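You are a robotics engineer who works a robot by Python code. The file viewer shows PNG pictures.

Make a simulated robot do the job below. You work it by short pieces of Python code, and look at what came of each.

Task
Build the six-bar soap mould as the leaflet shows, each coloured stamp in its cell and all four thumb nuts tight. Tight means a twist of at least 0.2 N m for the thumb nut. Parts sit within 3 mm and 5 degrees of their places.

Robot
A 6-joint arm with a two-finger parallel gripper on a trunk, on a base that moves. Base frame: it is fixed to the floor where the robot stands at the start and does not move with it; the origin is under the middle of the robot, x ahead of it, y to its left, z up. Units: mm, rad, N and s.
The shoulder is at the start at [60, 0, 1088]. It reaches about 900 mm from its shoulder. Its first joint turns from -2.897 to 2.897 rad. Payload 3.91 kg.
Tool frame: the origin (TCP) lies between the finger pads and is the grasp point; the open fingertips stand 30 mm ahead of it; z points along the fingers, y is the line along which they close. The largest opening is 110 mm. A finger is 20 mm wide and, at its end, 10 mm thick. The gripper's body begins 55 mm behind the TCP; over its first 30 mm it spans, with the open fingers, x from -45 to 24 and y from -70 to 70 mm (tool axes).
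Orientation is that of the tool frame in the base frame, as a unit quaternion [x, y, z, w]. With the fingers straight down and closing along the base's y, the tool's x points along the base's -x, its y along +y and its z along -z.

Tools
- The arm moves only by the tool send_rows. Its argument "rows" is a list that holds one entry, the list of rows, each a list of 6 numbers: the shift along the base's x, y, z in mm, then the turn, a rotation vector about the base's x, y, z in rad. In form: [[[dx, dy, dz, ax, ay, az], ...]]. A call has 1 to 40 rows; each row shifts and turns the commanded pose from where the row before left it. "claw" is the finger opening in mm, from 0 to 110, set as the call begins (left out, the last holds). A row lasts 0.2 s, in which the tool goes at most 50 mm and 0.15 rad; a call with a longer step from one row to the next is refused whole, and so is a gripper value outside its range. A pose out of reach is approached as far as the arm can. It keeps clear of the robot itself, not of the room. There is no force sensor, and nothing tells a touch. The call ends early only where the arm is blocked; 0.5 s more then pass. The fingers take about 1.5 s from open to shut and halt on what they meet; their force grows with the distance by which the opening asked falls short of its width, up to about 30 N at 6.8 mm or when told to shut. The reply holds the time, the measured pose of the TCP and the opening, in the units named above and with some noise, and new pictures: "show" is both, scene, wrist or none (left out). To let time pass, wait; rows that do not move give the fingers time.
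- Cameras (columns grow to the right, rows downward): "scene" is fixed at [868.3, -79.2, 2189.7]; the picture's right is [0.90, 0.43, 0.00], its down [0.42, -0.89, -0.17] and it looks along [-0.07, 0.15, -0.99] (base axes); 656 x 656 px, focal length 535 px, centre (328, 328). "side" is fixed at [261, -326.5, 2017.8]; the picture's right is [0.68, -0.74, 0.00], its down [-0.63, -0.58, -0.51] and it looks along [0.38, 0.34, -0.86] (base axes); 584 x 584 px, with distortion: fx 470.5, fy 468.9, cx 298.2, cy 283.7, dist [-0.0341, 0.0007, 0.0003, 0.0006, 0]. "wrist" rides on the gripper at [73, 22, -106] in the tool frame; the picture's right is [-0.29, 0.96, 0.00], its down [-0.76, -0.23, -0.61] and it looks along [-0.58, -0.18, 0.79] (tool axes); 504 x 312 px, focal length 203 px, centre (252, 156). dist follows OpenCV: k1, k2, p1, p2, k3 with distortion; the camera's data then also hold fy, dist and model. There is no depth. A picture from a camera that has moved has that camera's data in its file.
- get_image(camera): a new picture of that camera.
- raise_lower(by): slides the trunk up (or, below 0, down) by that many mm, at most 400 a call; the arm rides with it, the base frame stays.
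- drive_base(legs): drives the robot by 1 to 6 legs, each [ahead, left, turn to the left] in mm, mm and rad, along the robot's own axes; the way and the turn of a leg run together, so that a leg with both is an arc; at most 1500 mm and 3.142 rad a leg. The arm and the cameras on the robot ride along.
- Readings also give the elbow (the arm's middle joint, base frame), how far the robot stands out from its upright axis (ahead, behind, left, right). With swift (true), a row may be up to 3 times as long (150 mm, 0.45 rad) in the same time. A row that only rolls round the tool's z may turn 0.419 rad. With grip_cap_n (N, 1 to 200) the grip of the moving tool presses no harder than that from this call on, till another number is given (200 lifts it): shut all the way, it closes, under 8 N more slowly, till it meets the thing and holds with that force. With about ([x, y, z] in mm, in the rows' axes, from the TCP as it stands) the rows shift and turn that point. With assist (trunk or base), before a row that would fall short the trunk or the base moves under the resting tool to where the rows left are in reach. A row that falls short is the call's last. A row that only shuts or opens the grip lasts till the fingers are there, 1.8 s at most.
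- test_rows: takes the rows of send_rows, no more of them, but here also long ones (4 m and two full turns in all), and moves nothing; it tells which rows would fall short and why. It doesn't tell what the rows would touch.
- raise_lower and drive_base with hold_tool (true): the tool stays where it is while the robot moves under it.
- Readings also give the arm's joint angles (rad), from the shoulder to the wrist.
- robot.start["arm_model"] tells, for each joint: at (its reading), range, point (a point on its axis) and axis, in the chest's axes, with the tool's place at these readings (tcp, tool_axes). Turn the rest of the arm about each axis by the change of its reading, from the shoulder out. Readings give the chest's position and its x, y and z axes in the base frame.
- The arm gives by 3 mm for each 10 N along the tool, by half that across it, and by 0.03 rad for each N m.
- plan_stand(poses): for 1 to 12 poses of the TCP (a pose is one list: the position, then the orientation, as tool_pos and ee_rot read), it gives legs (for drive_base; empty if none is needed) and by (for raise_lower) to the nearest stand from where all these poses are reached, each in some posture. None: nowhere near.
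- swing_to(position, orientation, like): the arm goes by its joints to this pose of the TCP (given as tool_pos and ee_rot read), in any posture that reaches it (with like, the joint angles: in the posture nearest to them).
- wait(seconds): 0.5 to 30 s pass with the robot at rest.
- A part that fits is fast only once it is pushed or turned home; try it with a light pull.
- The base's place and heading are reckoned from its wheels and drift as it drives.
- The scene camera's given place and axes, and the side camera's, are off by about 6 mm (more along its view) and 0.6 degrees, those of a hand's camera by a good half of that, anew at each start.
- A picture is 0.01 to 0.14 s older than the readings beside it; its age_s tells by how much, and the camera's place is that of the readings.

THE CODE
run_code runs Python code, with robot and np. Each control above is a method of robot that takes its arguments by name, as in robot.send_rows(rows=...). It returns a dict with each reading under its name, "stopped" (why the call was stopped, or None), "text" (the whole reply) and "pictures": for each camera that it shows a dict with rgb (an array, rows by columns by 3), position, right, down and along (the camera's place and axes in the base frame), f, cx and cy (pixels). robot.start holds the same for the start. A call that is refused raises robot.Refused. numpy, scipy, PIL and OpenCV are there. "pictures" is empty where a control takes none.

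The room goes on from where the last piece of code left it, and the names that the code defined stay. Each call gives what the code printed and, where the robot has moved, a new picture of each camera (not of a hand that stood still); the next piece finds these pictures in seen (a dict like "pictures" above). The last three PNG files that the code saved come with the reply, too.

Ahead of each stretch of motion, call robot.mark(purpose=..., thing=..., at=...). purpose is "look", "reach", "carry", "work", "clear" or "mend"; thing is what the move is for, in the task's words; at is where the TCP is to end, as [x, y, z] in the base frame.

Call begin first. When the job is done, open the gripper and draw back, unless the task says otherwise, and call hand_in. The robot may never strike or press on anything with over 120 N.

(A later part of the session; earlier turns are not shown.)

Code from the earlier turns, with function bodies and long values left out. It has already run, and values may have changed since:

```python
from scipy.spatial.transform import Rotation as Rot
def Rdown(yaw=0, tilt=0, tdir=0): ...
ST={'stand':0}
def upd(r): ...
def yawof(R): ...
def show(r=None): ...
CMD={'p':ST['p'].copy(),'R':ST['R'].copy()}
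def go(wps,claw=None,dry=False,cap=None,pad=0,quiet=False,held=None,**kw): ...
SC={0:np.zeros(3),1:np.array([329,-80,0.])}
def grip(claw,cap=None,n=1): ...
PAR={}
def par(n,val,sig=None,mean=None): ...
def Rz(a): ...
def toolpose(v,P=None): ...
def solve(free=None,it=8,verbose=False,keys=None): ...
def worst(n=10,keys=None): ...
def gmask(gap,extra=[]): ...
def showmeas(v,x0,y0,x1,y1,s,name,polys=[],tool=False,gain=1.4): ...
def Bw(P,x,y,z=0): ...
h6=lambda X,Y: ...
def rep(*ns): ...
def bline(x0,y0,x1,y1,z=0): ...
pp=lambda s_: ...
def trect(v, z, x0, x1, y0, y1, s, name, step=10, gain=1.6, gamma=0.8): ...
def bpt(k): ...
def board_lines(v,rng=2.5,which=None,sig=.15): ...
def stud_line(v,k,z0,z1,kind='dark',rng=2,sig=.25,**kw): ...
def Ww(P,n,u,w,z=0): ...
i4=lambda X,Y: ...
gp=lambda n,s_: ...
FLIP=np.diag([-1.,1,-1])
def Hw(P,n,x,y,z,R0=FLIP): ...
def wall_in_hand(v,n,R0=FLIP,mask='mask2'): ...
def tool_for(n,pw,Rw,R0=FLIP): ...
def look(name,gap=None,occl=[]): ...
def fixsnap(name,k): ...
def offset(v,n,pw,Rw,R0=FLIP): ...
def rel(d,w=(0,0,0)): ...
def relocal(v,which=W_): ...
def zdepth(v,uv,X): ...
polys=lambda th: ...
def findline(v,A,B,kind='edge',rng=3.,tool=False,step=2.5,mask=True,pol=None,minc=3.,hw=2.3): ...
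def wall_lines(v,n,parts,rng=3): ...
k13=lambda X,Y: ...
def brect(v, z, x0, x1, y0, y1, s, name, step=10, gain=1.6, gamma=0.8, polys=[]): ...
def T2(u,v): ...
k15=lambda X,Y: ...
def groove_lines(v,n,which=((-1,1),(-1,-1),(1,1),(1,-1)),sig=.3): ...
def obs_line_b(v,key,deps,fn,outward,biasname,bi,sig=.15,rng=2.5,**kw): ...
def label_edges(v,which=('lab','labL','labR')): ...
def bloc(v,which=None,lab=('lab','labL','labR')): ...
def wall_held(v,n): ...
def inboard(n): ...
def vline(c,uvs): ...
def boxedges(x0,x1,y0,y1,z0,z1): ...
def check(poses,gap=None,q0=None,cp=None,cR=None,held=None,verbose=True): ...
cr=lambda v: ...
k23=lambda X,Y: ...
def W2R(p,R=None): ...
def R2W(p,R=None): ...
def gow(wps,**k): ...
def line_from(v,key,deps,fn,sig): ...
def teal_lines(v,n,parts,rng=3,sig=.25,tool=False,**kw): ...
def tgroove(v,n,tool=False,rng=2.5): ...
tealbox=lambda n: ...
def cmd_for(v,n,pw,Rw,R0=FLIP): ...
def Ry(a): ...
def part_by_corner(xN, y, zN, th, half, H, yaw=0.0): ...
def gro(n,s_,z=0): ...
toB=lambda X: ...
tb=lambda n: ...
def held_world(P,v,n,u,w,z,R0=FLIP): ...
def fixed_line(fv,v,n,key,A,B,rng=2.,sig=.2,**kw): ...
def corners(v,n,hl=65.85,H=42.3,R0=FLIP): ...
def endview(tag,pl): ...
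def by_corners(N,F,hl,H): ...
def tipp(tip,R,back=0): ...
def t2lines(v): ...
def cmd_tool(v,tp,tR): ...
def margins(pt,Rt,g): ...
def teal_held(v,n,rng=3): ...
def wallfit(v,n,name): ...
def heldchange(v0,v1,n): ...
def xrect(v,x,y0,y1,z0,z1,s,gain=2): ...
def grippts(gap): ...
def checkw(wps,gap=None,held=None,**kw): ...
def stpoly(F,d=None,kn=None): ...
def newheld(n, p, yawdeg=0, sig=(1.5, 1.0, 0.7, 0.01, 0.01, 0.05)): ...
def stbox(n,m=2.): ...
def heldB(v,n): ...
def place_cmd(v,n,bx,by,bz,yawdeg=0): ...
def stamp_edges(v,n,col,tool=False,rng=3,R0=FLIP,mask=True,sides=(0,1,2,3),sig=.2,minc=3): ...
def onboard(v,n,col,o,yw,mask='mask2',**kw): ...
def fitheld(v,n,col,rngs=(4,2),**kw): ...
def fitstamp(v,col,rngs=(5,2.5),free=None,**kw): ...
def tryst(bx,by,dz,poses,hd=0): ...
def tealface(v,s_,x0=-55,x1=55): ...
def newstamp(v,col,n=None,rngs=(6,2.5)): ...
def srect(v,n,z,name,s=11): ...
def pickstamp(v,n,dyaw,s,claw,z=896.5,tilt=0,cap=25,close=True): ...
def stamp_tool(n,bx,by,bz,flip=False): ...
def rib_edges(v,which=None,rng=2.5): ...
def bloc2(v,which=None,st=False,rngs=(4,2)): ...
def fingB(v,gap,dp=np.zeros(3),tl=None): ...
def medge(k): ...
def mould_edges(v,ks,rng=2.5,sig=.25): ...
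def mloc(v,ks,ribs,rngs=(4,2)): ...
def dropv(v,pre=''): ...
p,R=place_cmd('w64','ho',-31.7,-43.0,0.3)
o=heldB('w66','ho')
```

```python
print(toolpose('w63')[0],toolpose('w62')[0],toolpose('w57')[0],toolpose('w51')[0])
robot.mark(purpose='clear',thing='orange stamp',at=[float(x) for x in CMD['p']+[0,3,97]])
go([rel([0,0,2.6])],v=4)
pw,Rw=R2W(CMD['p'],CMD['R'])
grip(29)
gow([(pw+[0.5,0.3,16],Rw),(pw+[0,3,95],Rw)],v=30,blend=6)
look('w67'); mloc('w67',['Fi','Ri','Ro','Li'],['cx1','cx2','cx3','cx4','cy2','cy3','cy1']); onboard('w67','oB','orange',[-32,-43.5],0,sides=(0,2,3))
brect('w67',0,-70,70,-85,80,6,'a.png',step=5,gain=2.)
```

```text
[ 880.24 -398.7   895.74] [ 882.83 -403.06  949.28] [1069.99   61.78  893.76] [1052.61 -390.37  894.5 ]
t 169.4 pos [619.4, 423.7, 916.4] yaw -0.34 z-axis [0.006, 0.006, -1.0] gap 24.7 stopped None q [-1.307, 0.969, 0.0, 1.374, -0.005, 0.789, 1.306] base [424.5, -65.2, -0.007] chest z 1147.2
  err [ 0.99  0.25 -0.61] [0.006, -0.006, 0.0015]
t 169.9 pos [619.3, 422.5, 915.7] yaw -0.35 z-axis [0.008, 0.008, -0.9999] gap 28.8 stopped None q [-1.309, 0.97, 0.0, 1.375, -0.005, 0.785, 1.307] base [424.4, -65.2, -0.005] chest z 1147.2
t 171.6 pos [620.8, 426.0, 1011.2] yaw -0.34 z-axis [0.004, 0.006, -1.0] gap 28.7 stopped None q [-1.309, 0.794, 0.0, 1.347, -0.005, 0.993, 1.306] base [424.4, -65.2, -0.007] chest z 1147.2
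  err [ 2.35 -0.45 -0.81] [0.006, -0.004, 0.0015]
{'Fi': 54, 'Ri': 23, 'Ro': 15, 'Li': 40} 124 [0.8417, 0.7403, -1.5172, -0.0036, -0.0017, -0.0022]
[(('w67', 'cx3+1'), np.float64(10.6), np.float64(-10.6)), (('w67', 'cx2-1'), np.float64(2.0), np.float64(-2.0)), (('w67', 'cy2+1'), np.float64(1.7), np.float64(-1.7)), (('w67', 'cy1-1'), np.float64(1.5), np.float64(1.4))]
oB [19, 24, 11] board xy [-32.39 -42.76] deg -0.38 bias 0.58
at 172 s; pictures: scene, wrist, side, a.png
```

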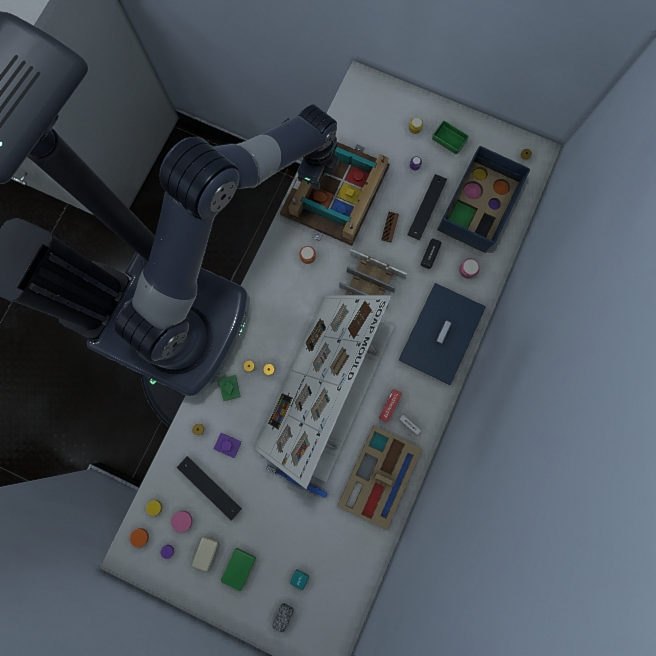

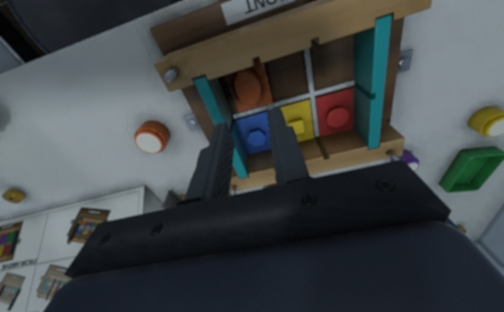

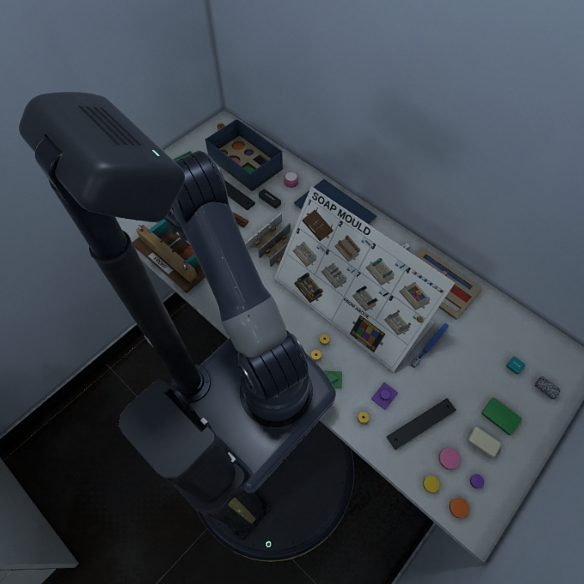

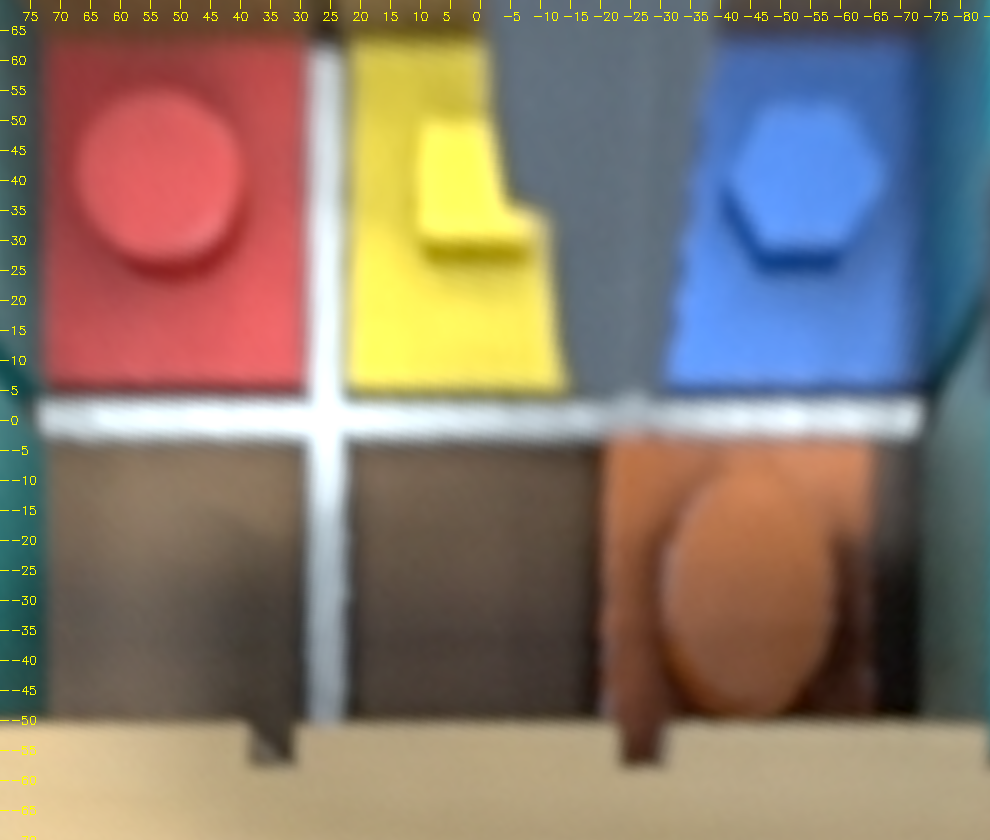

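```python
robot.mark(purpose='reach',thing='green stamp',at=[623.,-116.,897.])
r=upd(robot.drive_base(legs=[[-95,255,0]],hold_tool=True)); show(); print(r['text'])
b=r['robot x, y, heading']; ST['stand']=4; SC[4]=np.array([b[0],b[1],0.]); CMD['p']=ST['p'].copy(); CMD['R']=Rdown(yawof(ST['R']))
look('w68'); d=R2W.__globals__; ST['stand']=3; pw3=R2W(SC[4]); ST['stand']=4
par('st4',[pw3[0]-SC[4][0],pw3[1]-SC[4][1],PAR['st3'][2]],[8,8,.01]); print(PAR['st4'])
showmeas('w68',0,0,504,220,3,'a.png',[[Bw(PAR,-60,s_*25.5),Bw(PAR,60,s_*25.5)] for s_ in(1,-1)]+[[Bw(PAR,0,-73),Bw(PAR,0,73)]])
```

```text
t 177.7 pos [619.2, 430.1, 1011.2] yaw -0.46 z-axis [0.006, 0.006, -1.0] gap 28.7 stopped None q [-0.803, 0.436, 0.0, 1.988, 0.0, 0.709, 0.798] base [326.8, 199.7, -0.014] chest z 1147.9
clock: 177.7
tool_pos: [619.2, 430.1, 1011.2]
ee_rot: [0.004, 1.0, 0.003, 0.003]
finger_gap: 28.7
joint angles: [-0.803, 0.436, 0.0, 1.988, 0.0, 0.709, 0.798]
elbow: [476.8, 286.7, 1492.9]
trunk travel left (down, up): [-588.0, 2.0]
robot x, y, heading: [326.8, 199.7, -0.014]
stands out: [345.0, 296.0, 296.0, 296.0]
chest position: [329.2, 199.5, 1147.9]
chest axes: [[0.9999, -0.0136, -0.0002], [0.0136, 0.9999, -0.0009], [0.0003, 0.0009, 1.0]]
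[-2.49 -2.8   0.01]
at 178 s; pictures: scene, wrist, side, a.png
```

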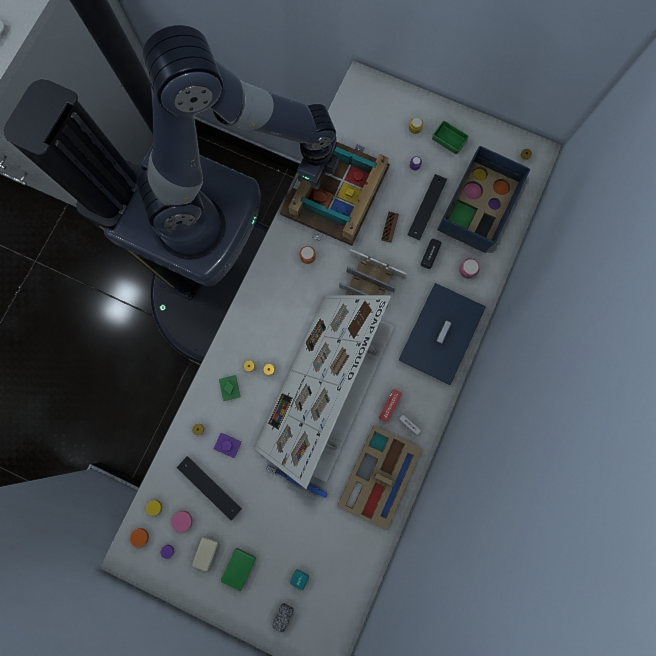

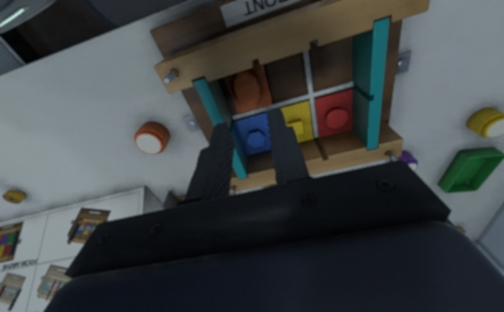

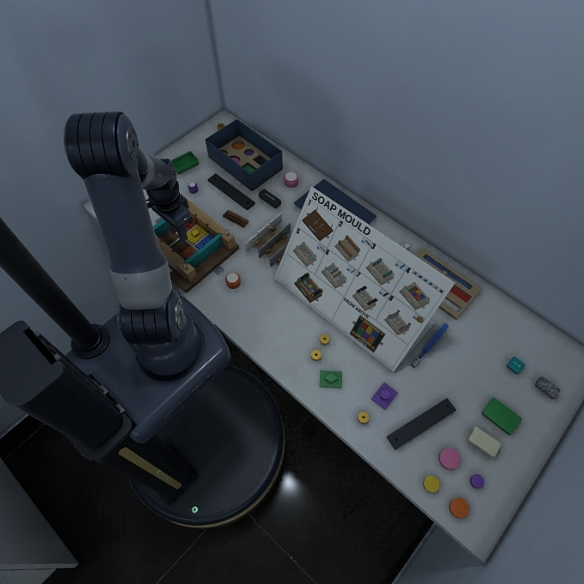

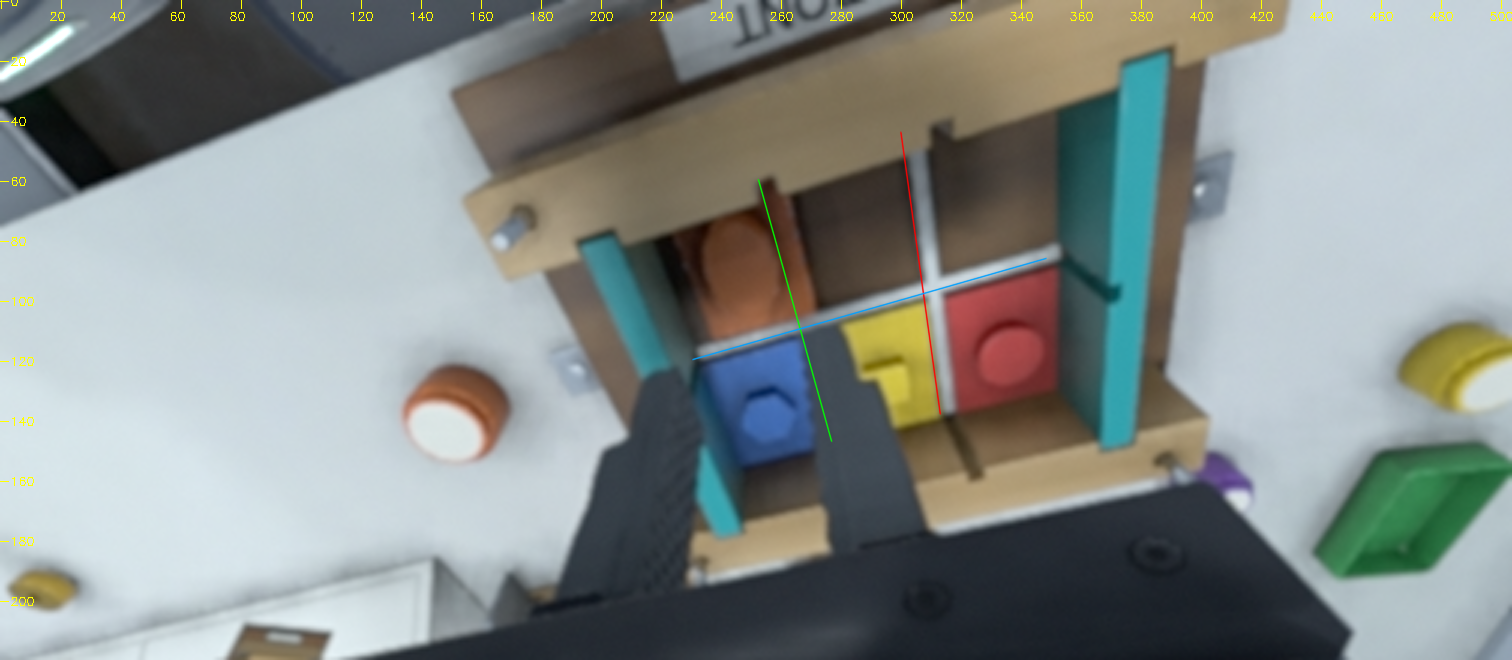

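```python
PAR['st4'][1]-=4.3
for r_ in(4,2):
    o=mould_edges('w68',['Fi','Li','Lo'],r_); n=rib_edges('w68',['cx1','cx2','cy2','cy3','cy1'],r_); solve(free=['st4','dv_w68'])
print(o,n); rep('st4','dv_w68'); worst(5,lambda k:k[0]=='w68')
c=PAR['green']; yw=np.degrees(c[3])+141; f=np.array([np.cos(np.radians(yw)),np.sin(np.radians(yw)),0]); Rg=Rdown(yw,12,yw)
g=tipp(c[:3]+[0,0,5.9]-7.5*f,Rg,.7); print(g)
pw,Rw=R2W(CMD['p'],CMD['R'])
wps=[([675,200,1030],Rdown(35)),(g+[5,25,100],Rdown(yw-5,10,yw)),(g+[0,0,55],Rg)]
m,qs=checkw(wps,gap=36,blend=80,v=45)
if m[:,1:3].min()>35 and m[:,0].max()<.1 and abs(PAR['st4'][1]+7)<4:
    robot.mark(purpose='reach',thing='green stamp',at=[float(x) for x in W2R(g)])
    gow(wps,claw=36,blend=80,v=45)
    look('w69'); n=newstamp('w69','green'); srect('w69',n,11.7,'a.png')
```

```text
{'Fi': 53, 'Li': 39, 'Lo': 46} 120
st4 [0.1813, -7.2824, 0.0141] sd [0.806, 0.936, 0.002]
dv_w68 [0.0147, -0.0255, -0.5668, -0.0024, 0.0007, 0.0002] sd [0.598, 0.598, 0.24, 0.002, 0.001, 0.002]
[(('w68', 'cy1-1'), np.float64(1.6), np.float64(1.5)), (('w68', 'cy2+1'), np.float64(1.6), np.float64(-1.6)), (('w68', 'cx2-1'), np.float64(1.6), np.float64(-1.6)), (('w68', 'cy1+1'), np.float64(0.9), np.float64(-0.8)), (('w68', 'cx2+1'), np.float64(0.7), np.float64(0.7))]
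[ 622.79 -129.72  897.03]
n 18 ikerr 0.0 arm-leaf 153 grip-leaf 107 back 424 left 374 zmin 919.9 
 q min [-0.77  0.3   0.    1.64  0.    0.7  -2.68] 
 q max [1.   0.79 0.   2.12 0.14 0.91 0.72] end [ 1.    0.79  0.    1.64  0.14  0.89 -2.68]
t 182.3 pos [616.7, -126.3, 952.6] yaw 89.46 z-axis [-0.0061, 0.2151, -0.9766] gap 35.8 stopped None q [1.0, 0.784, 0.0, 1.644, 0.14, 0.904, -2.672] base [326.8, 199.6, -0.014] chest z 1147.0
  err [-1.34  0.26  0.57] [0.0074, 0.0079, 0.0039]
greenP [25, 22, 31, 35] [ 622.79 -114.43  861.1 ] deg -51.04 bias -0.07 shift [0.04 1.4 ]
at 182 s; pictures: scene, wrist, side, a.png
```

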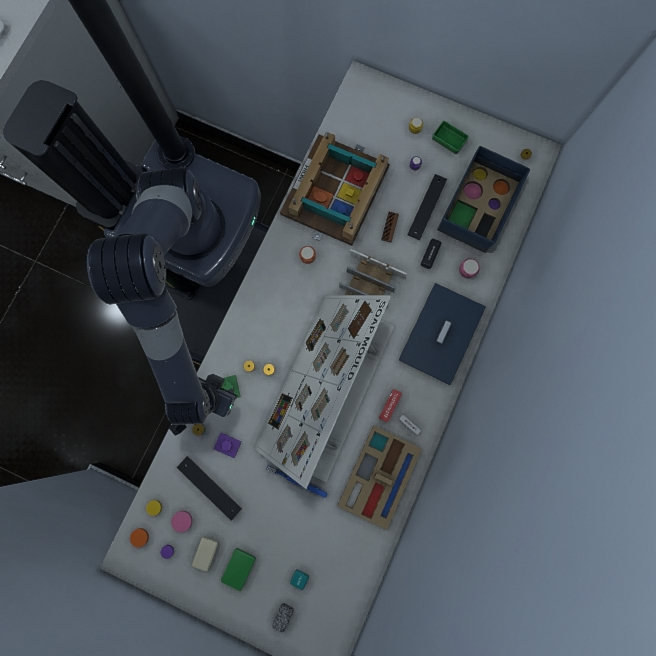

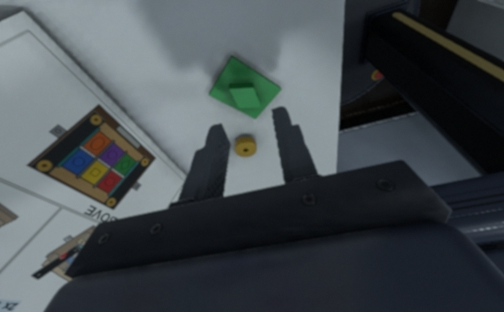

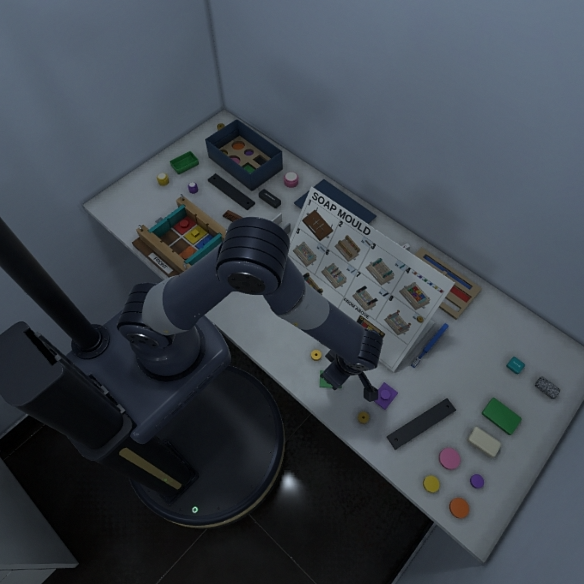

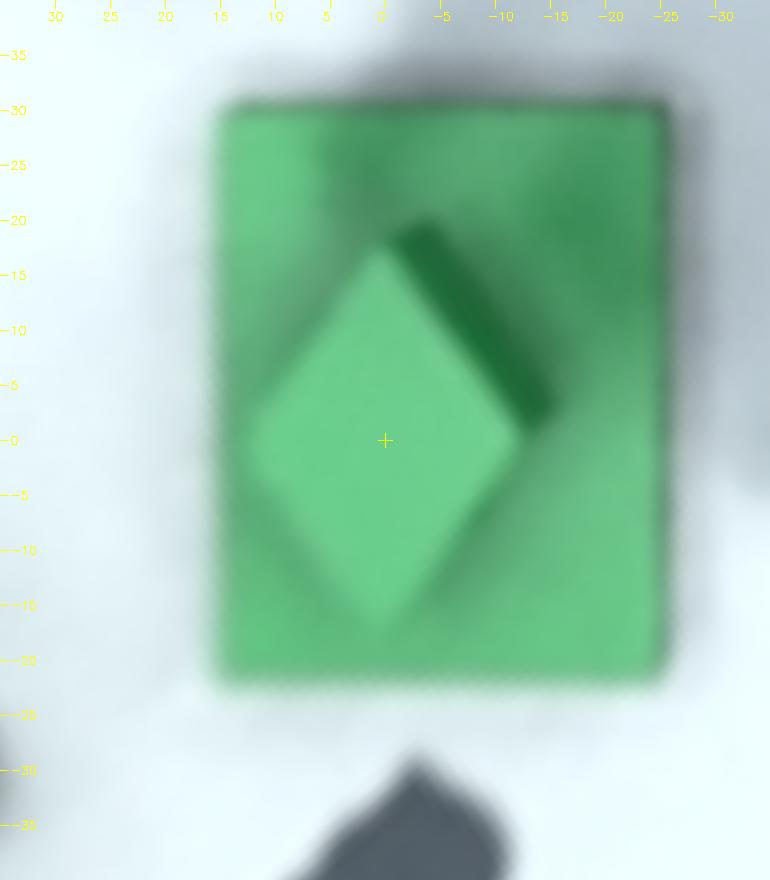

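```python
c=PAR['greenP']; yw=np.degrees(c[3])+145.2; f=np.array([np.cos(np.radians(yw)),np.sin(np.radians(yw)),0]); Rg=Rdown(yw,12,yw)
g=tipp(c[:3]+[0,0,6.2]-7.3*f,Rg,.7)
p,R=cmd_tool('w69',g,Rg); print(g,p,yawof(R)); p[2]=g[2]+np.clip((p[2]-g[2])*.5,-.6,.6); ycmd=yawof(R); R=Rdown(ycmd,11.8,ycmd)
go([(p+[0,0,18],R),(p,R)],claw=32,v=28,blend=10)
grip(0,cap=25)
look('w70')
def newheld_w(n,v,pw,Rw,sig=(2,1,.5,.01,.01,.06)):
    pt,Rt=toolpose(v); par(n,np.r_[Rt.T@(pw-pt),Rot.from_matrix(Rt.T@Rw@FLIP.T).as_rotvec()],sig); print(n,PAR[n][:3],np.degrees(PAR[n][3:]))
newheld_w('hg','w70',c[:3],Rz(c[3]+np.pi)); fitheld('w70','hg','green')
showmeas('w70',170,40,330,180,6,'a.png',stpoly(lambda u,w,z:Hw(PAR,'hg',u,w,z)),tool=True)
```

```text
[ 623.79 -128.08  897.33] [ 620.88 -126.97  897.56] 93.28329527557214
t 183.6 pos [620.0, -127.9, 897.3] yaw 93.31 z-axis [-0.0174, 0.2106, -0.9774] gap 31.7 stopped None q [0.988, 0.918, 0.0, 1.625, 0.138, 0.792, -2.737] base [326.8, 199.7, -0.014] chest z 1147.0
  err [-0.88 -0.93 -0.15] [0.0066, 0.0055, 0.0016]
t 184.5 pos [618.4, -127.4, 897.2] yaw 93.30 z-axis [-0.0188, 0.2119, -0.9771] gap 20.0 stopped None q [0.99, 0.918, 0.0, 1.625, 0.138, 0.794, -2.738] base [326.8, 199.6, -0.014] chest z 1147.1
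hg [-7.92 -1.28 39.53] [ -3.35  12.1  -34.7 ]
held [0, 28, 21, 11] [-6.43  0.12 39.58] [ -3.06  11.89 -34.5 ] bias 0.18
at 185 s; pictures: scene, wrist, side, a.png
```

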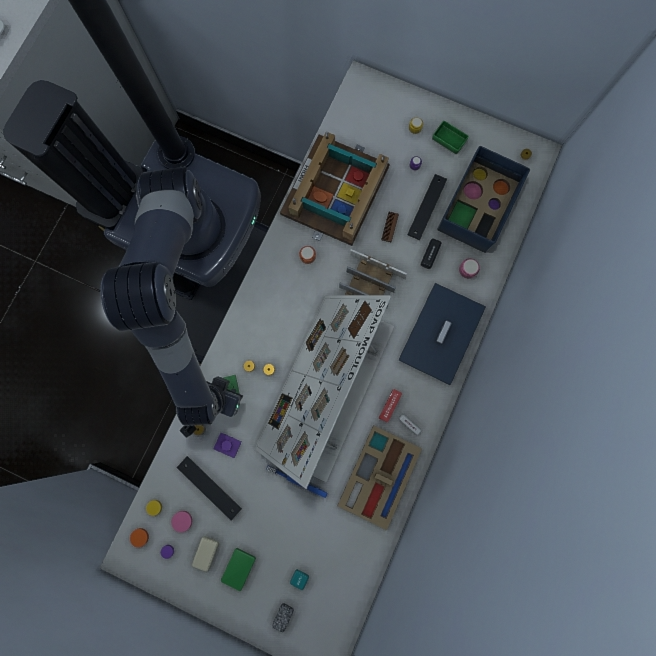

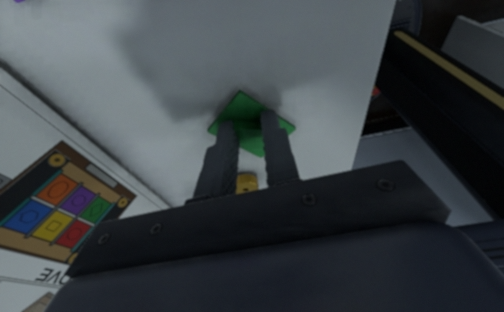

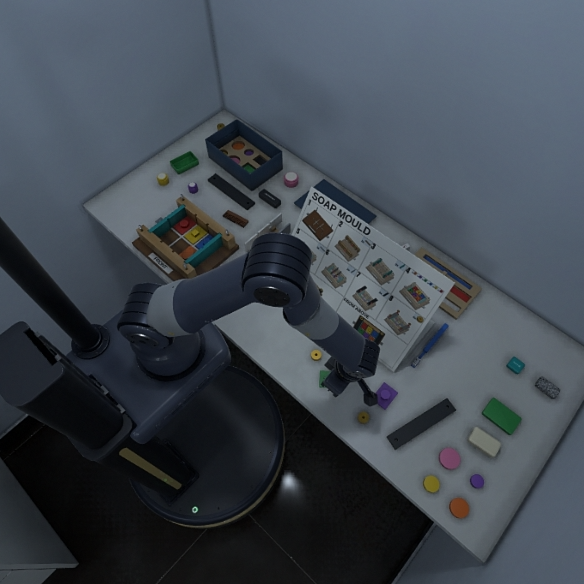

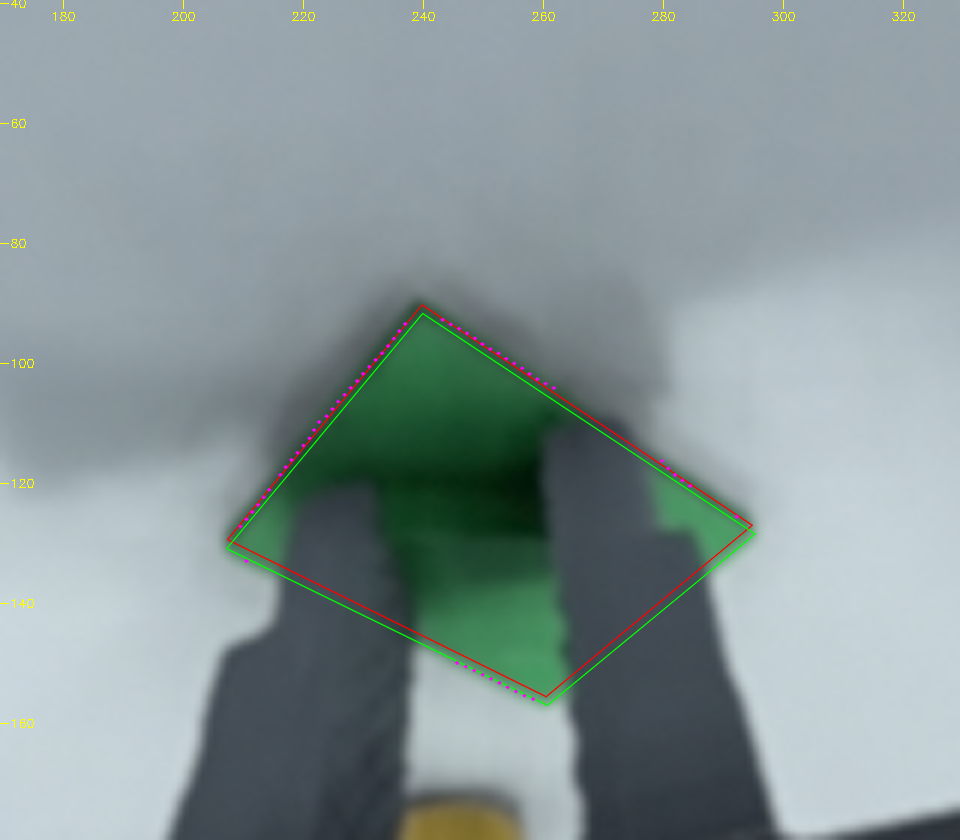

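```python
tp,tR=stamp_tool('hg',-32.1,50.6,0,True); print(tp,yawof(tR),tR[:,2]); print(fingB(None,21,tl=(tp,tR)),fingB(None,25,tl=(tp,tR)))
hp,_=stamp_tool('hg',-27.5,45.5,7.5,True); yw=yawof(tR)
pw,Rw=R2W(CMD['p'],CMD['R'])
wps=[(pw+[2,8,70],Rw),([690,200,1030],Rdown(118,12,118)),(hp+[15,-25,110],tR),(hp+[0,0,45],tR)]
m,qs=checkw(wps,gap=21,blend=70,held=stbox('hg'),v=45)
if m[:,1:3].min()>35 and np.abs(qs[:,6]).max()<2.95:
    robot.mark(purpose='carry',thing='green stamp',at=[float(x) for x in W2R(tp)])
    gow(wps,blend=70,v=45)
    look('w71',occl=[stbox('hg')])
    mloc('w71',['Fi','Li','Lo'],['cx1','cx2','cy2','cy3','cy1']); fitheld('w71','hg','green'); print(heldB('w71','hg'),fingB('w71',21))
    showmeas('w71',0,0,504,220,3,'a.png',[[Bw(PAR,-60,s_*25.5),Bw(PAR,60,s_*25.5)] for s_ in(1,-1)]+[[Bw(PAR,0,-73),Bw(PAR,0,73)]]+stpoly(lambda u,w,z:held_world(PAR,'w71','hg',u,w,z)))
```

```text
[630.19 510.66 916.44] 145.82980841930168 [-0.18  0.11 -0.98]
[-44.5   4.2  15.5  69.2] [-45.6   5.3  13.9  70.9]
n 20 ikerr 0.0 arm-leaf 129 grip-leaf 84 back 388 left 285 zmin 872.4 
 q min [-0.8   0.38  0.    1.64  0.13  0.77 -2.73] 
 q max [ 0.99  0.88  0.    2.01  0.3   0.92 -1.96] end [-0.8   0.7   0.    1.74  0.3   0.77 -1.96]
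t 189.5 pos [639.4, 508.7, 969.8] yaw 145.10 z-axis [-0.1901, 0.1116, -0.9754] gap 20.0 stopped None q [-0.794, 0.702, 0.0, 1.737, 0.305, 0.784, -1.979] base [326.8, 199.7, -0.014] chest z 1148.1
  err [0.37 0.18 0.86] [0.0011, 0.0124, 0.0027]
{'Fi': 50, 'Li': 30, 'Lo': 41} 164 [0.7553, -0.8321, -0.3551, 0.0044, -0.0007, 0.0018]
[(('w71', 'cx2-1'), np.float64(1.3), np.float64(-1.2)), (('w71', 'mLo0'), np.float64(1.3), np.float64(0.6)), (('w71', 'cx1-1'), np.float64(1.2), np.float64(0.9)), (('w71', 'cy2+1'), np.float64(0.9), np.float64(-0.9))]
held [0, 6, 16, 0] [-6.38 -0.03 39.68] [ -3.17  11.98 -34.23] bias 1.68
(array([-28.4 ,  44.7 ,  52.68]), np.float64(179.9927814063935), np.float64(0.6356086352379867), np.float64(-0.1655658565492119)) [-40.7   8.3   9.3  63.1]
at 190 s; pictures: scene, wrist, side, a.png
```

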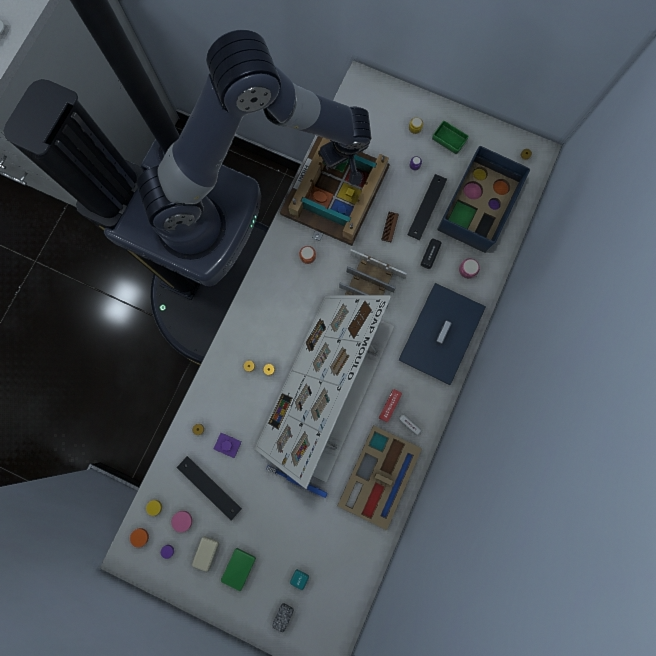

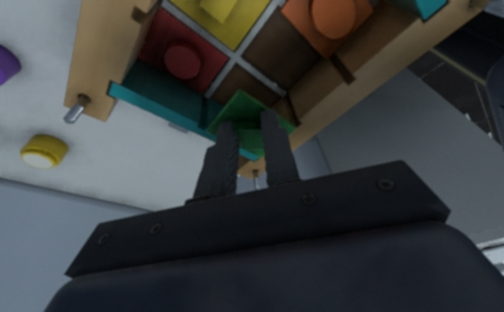

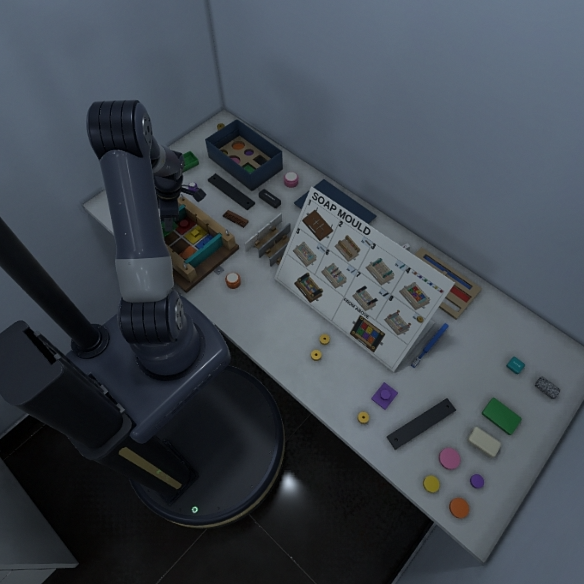

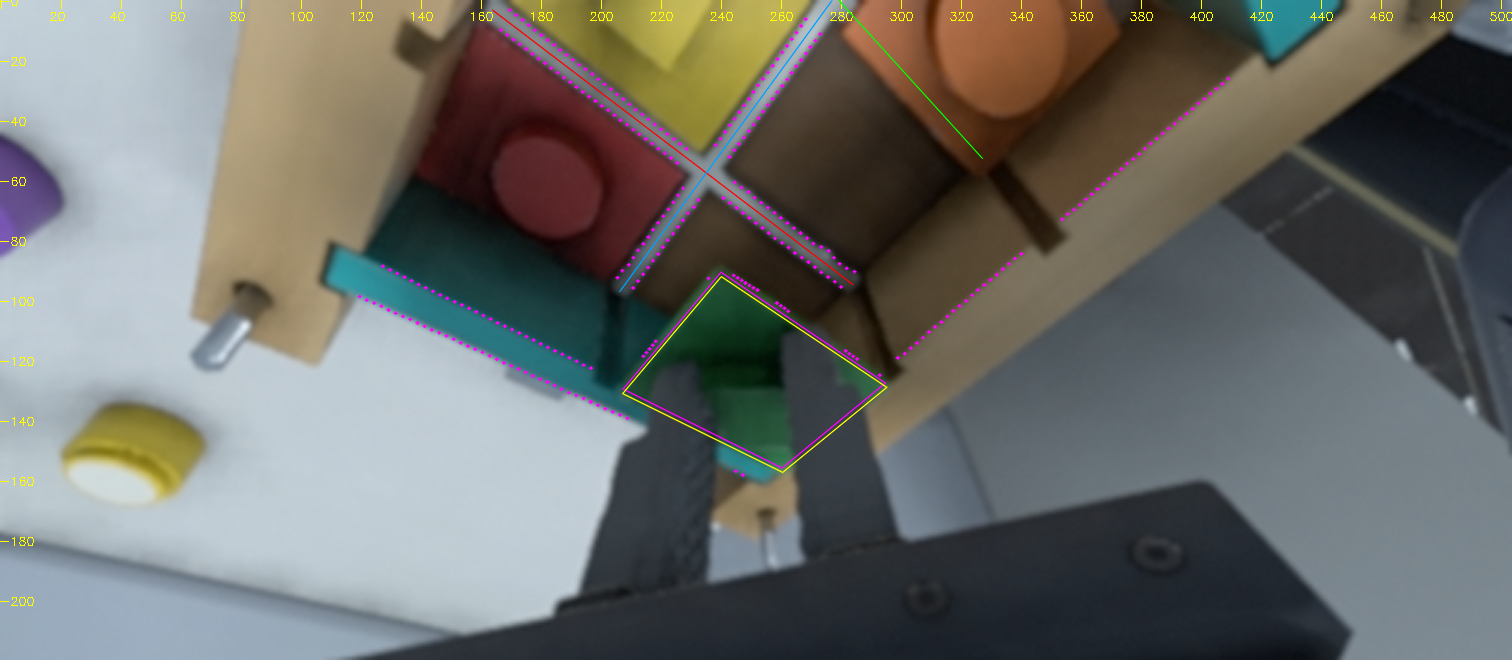

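```python
dropv('w71','hg'); solve(free=['hg','b_w70hg']); print(heldB('w71','hg'))
p,R=cmd_for('w71','hg',Bw(PAR,-29.,47.3,5),Rz(PAR['board'][3]+np.pi)); print(p-CMD['p'],np.degrees(Rot.from_matrix(R@CMD['R'].T).as_rotvec()))
go([(p+[0,0,32],R),(p,R)],v=22,blend=10)
look('w72',occl=[stbox('hg')]); mloc('w72',['Fi','Li','Lo'],['cx1','cx2','cy2','cy3','cy1']); print(heldB('w72','hg'),fingB('w72',21))
showmeas('w72',130,0,400,200,4,'a.png',stpoly(lambda u,w,z:held_world(PAR,'w72','hg',u,w,z)),gain=2.2)
```

```text
(array([-28.5 ,  44.59,  52.8 ]), np.float64(-179.75550755264416), np.float64(0.6717127047441106), np.float64(-0.3302387702281635))
[ -0.96   2.87 -47.6 ] [-0.33 -0.67 -0.24]
t 190.8 pos [637.6, 511.7, 922.6] yaw 144.67 z-axis [-0.1789, 0.1069, -0.978] gap 20.0 stopped None q [-0.808, 0.817, 0.0, 1.733, 0.332, 0.668, -2.0] base [326.8, 199.6, -0.014] chest z 1148.1
  err [-0.48  0.31  1.26] [0.0007, 0.0136, -0.0008]
{'Fi': 68, 'Li': 41, 'Lo': 41} 125 [0.029, -0.8357, -0.1156, 0.003, -0.0007, -0.0055]
[(('w72', 'cx2-1'), np.float64(1.5), np.float64(-1.3)), (('w72', 'cx1-1'), np.float64(1.2), np.float64(0.8)), (('w72', 'cy2-1'), np.float64(0.9), np.float64(0.8)), (('w72', 'mLi0'), np.float64(0.8), np.float64(-0.8))]
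(array([-29.5 ,  48.48,   5.3 ]), np.float64(179.42786873165883), np.float64(-0.08263830393552905), np.float64(0.1931494820591643)) [-42.    6.8  13.5  67.1]
at 191 s; pictures: scene, wrist, side, a.png
```

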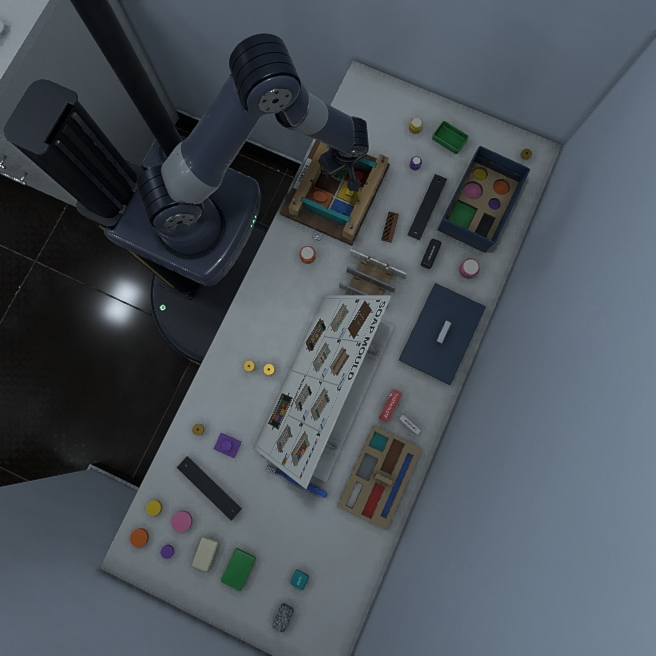

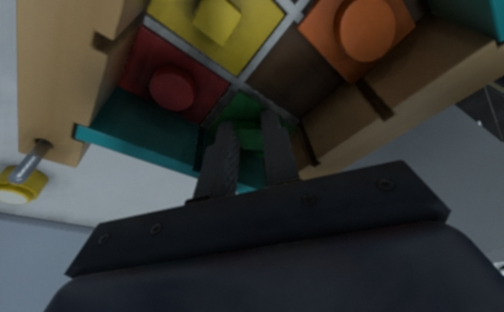

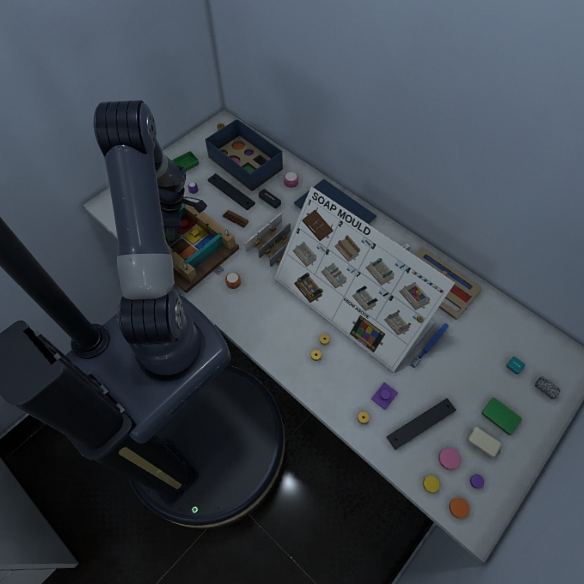

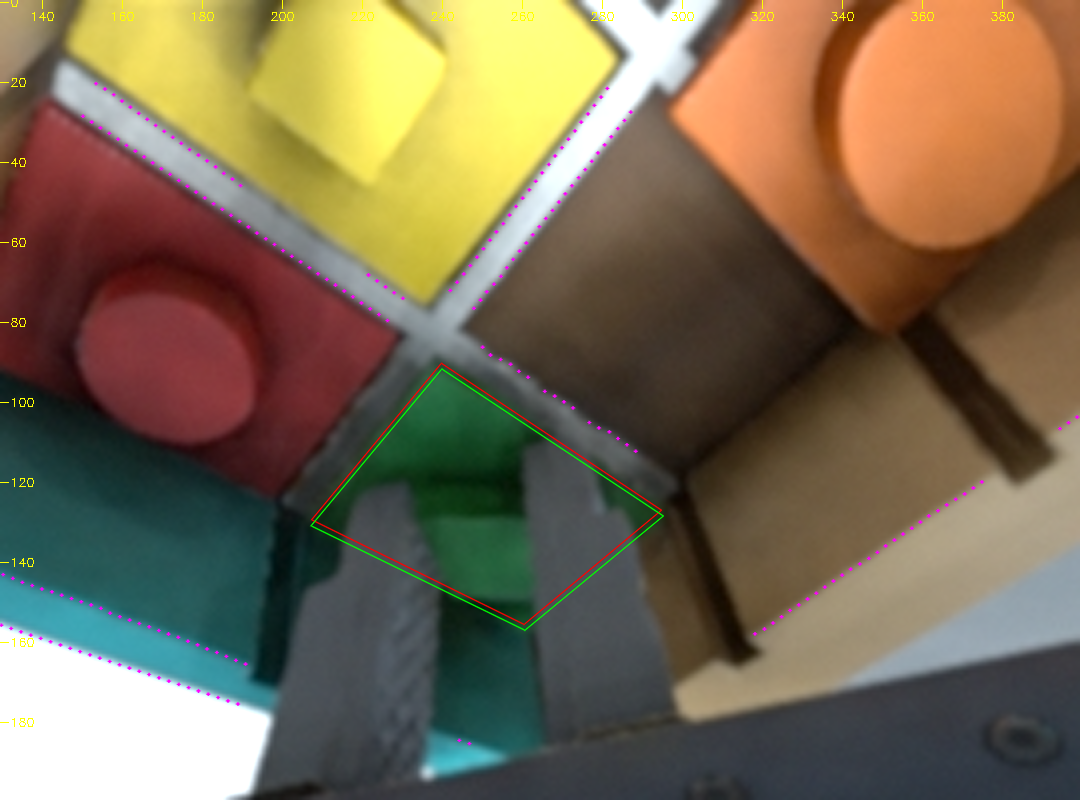

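```python
p,R=place_cmd('w72','hg',-32.2,50.7,0.0); print(p-CMD['p'])
go([(p+[0,0,2.5],R),(p,R)],v=3,blend=1)
look('w73',occl=[stbox('hg')]); mloc('w73',['Fi','Li','Lo'],['cx1','cx2','cy2','cy3','cy1']); print(heldB('w73','hg'),fingB('w73',21))
brect('w73',0,-70,15,-10,85,10,'a.png',step=5,gain=2.6)
```

```text
[-2.61  2.36 -5.3 ]
t 191.6 pos [634.9, 513.6, 918.1] yaw 145.13 z-axis [-0.1806, 0.1024, -0.9782] gap 20.0 stopped None q [-0.815, 0.829, 0.0, 1.728, 0.332, 0.665, -2.004] base [326.8, 199.6, -0.014] chest z 1148.3
  err [-0.57 -0.15  2.06] [-0.0025, 0.0144, -0.0022]
{'Fi': 71, 'Li': 41, 'Lo': 43} 151 [0.3637, 0.5555, 0.3643, 0.006, 0.0008, -0.0018]
[(('w73', 'cx2-1'), np.float64(1.5), np.float64(-1.3)), (('w73', 'cx1-1'), np.float64(1.4), np.float64(1.1)), (('w73', 'cy3+1'), np.float64(1.4), np.float64(1.3)), (('w73', 'cy2+1'), np.float64(1.0), np.float64(-1.0))]
(array([-31.42,  50.21,   1.7 ]), np.float64(-179.85652276441635), np.float64(0.21573338313927007), np.float64(0.17202242719474659)) [-43.7   5.   15.3  69. ]
at 192 s; pictures: scene, wrist, side, a.png
```

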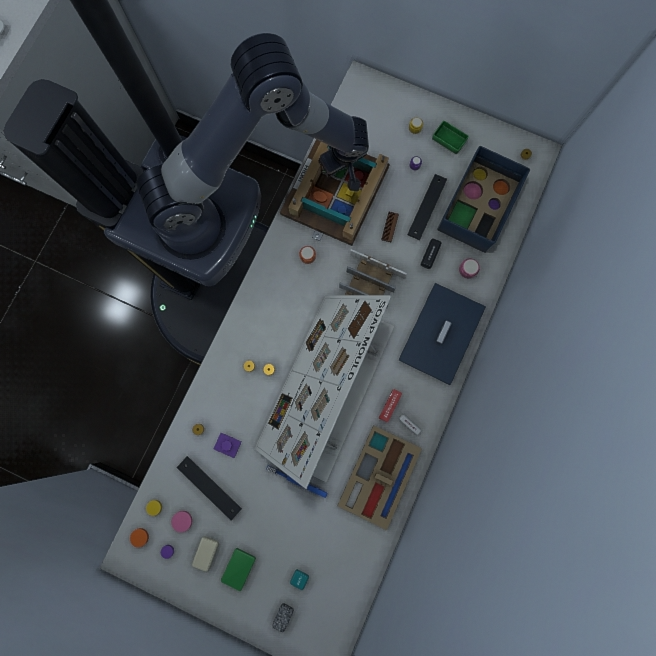

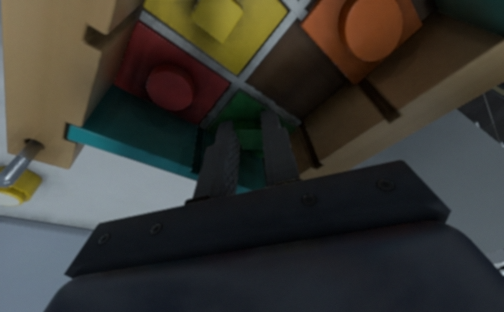

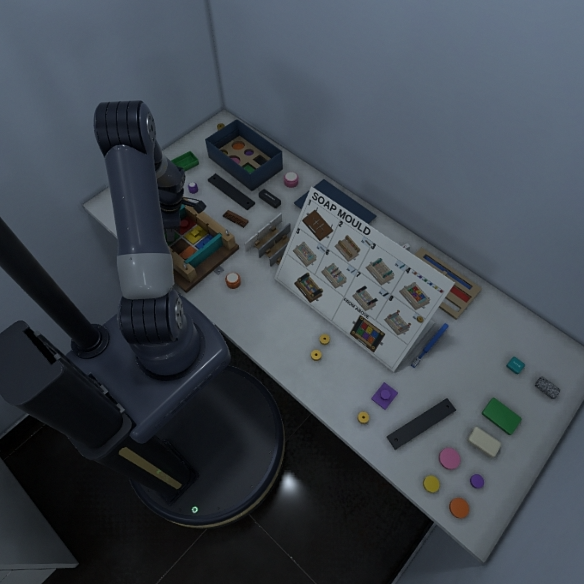

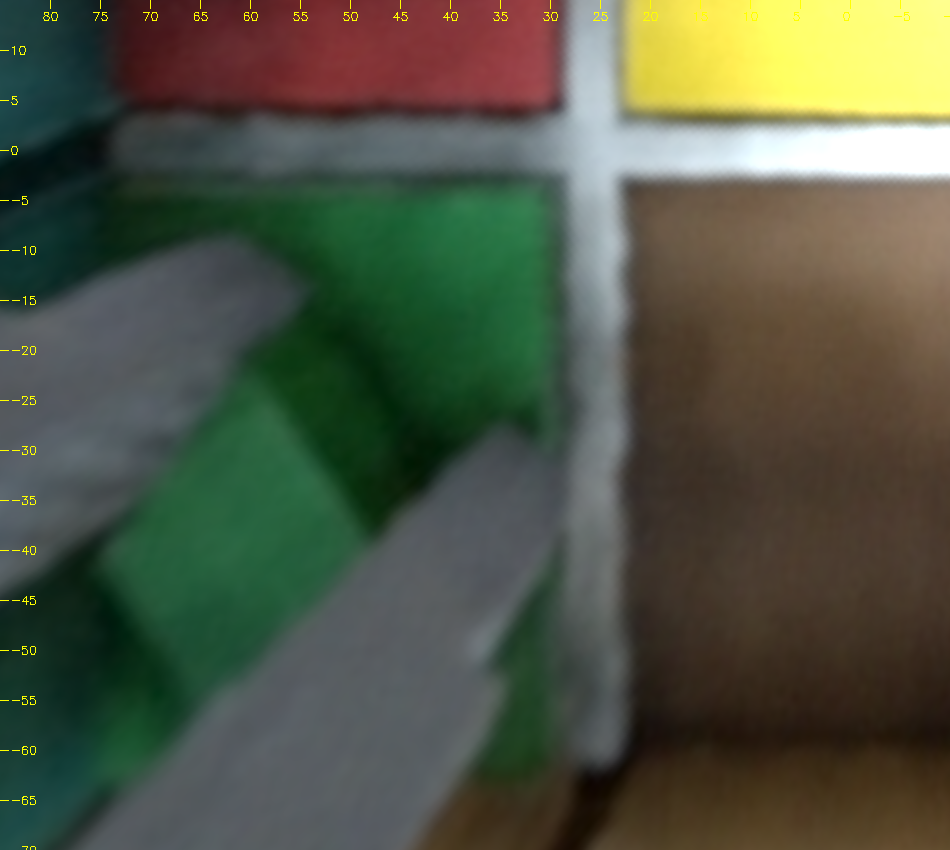

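```python
go([rel([-.9,.5,-1.0])],v=3)
look('w74',occl=[stbox('hg')]); mloc('w74',['Fi','Li','Lo'],['cx1','cx2','cy2','cy3','cy1']); print(heldB('w74','hg'),fingB('w74',21))
brect('w74',0,-70,15,-10,85,10,'a.png',step=5,gain=2.6)
```

```text
t 192.0 pos [635.1, 513.6, 916.3] yaw 145.29 z-axis [-0.1781, 0.1034, -0.9786] gap 20.0 stopped None q [-0.819, 0.831, 0.0, 1.731, 0.337, 0.653, -2.005] base [326.9, 199.6, -0.014] chest z 1148.1
  err [ 0.53 -0.65  1.26] [-0.001, 0.0116, 0.0]
{'Fi': 72, 'Li': 42, 'Lo': 45} 151 [0.4553, 0.2643, -0.3559, 0.0051, 0.0002, -0.0026]
[(('w74', 'cx2-1'), np.float64(1.3), np.float64(-1.1)), (('w74', 'cx1-1'), np.float64(1.1), np.float64(0.7)), (('w74', 'cy3+1'), np.float64(1.1), np.float64(0.9)), (('w74', 'cy2+1'), np.float64(0.9), np.float64(-0.9))]
(array([-32.53,  50.89,  -0.44]), np.float64(-179.8783351790832), np.float64(-0.04732951163150191), np.float64(0.07445388136571672)) [-44.9   3.7  15.9  69.6]
at 192 s; pictures: scene, wrist, side, a.png
```

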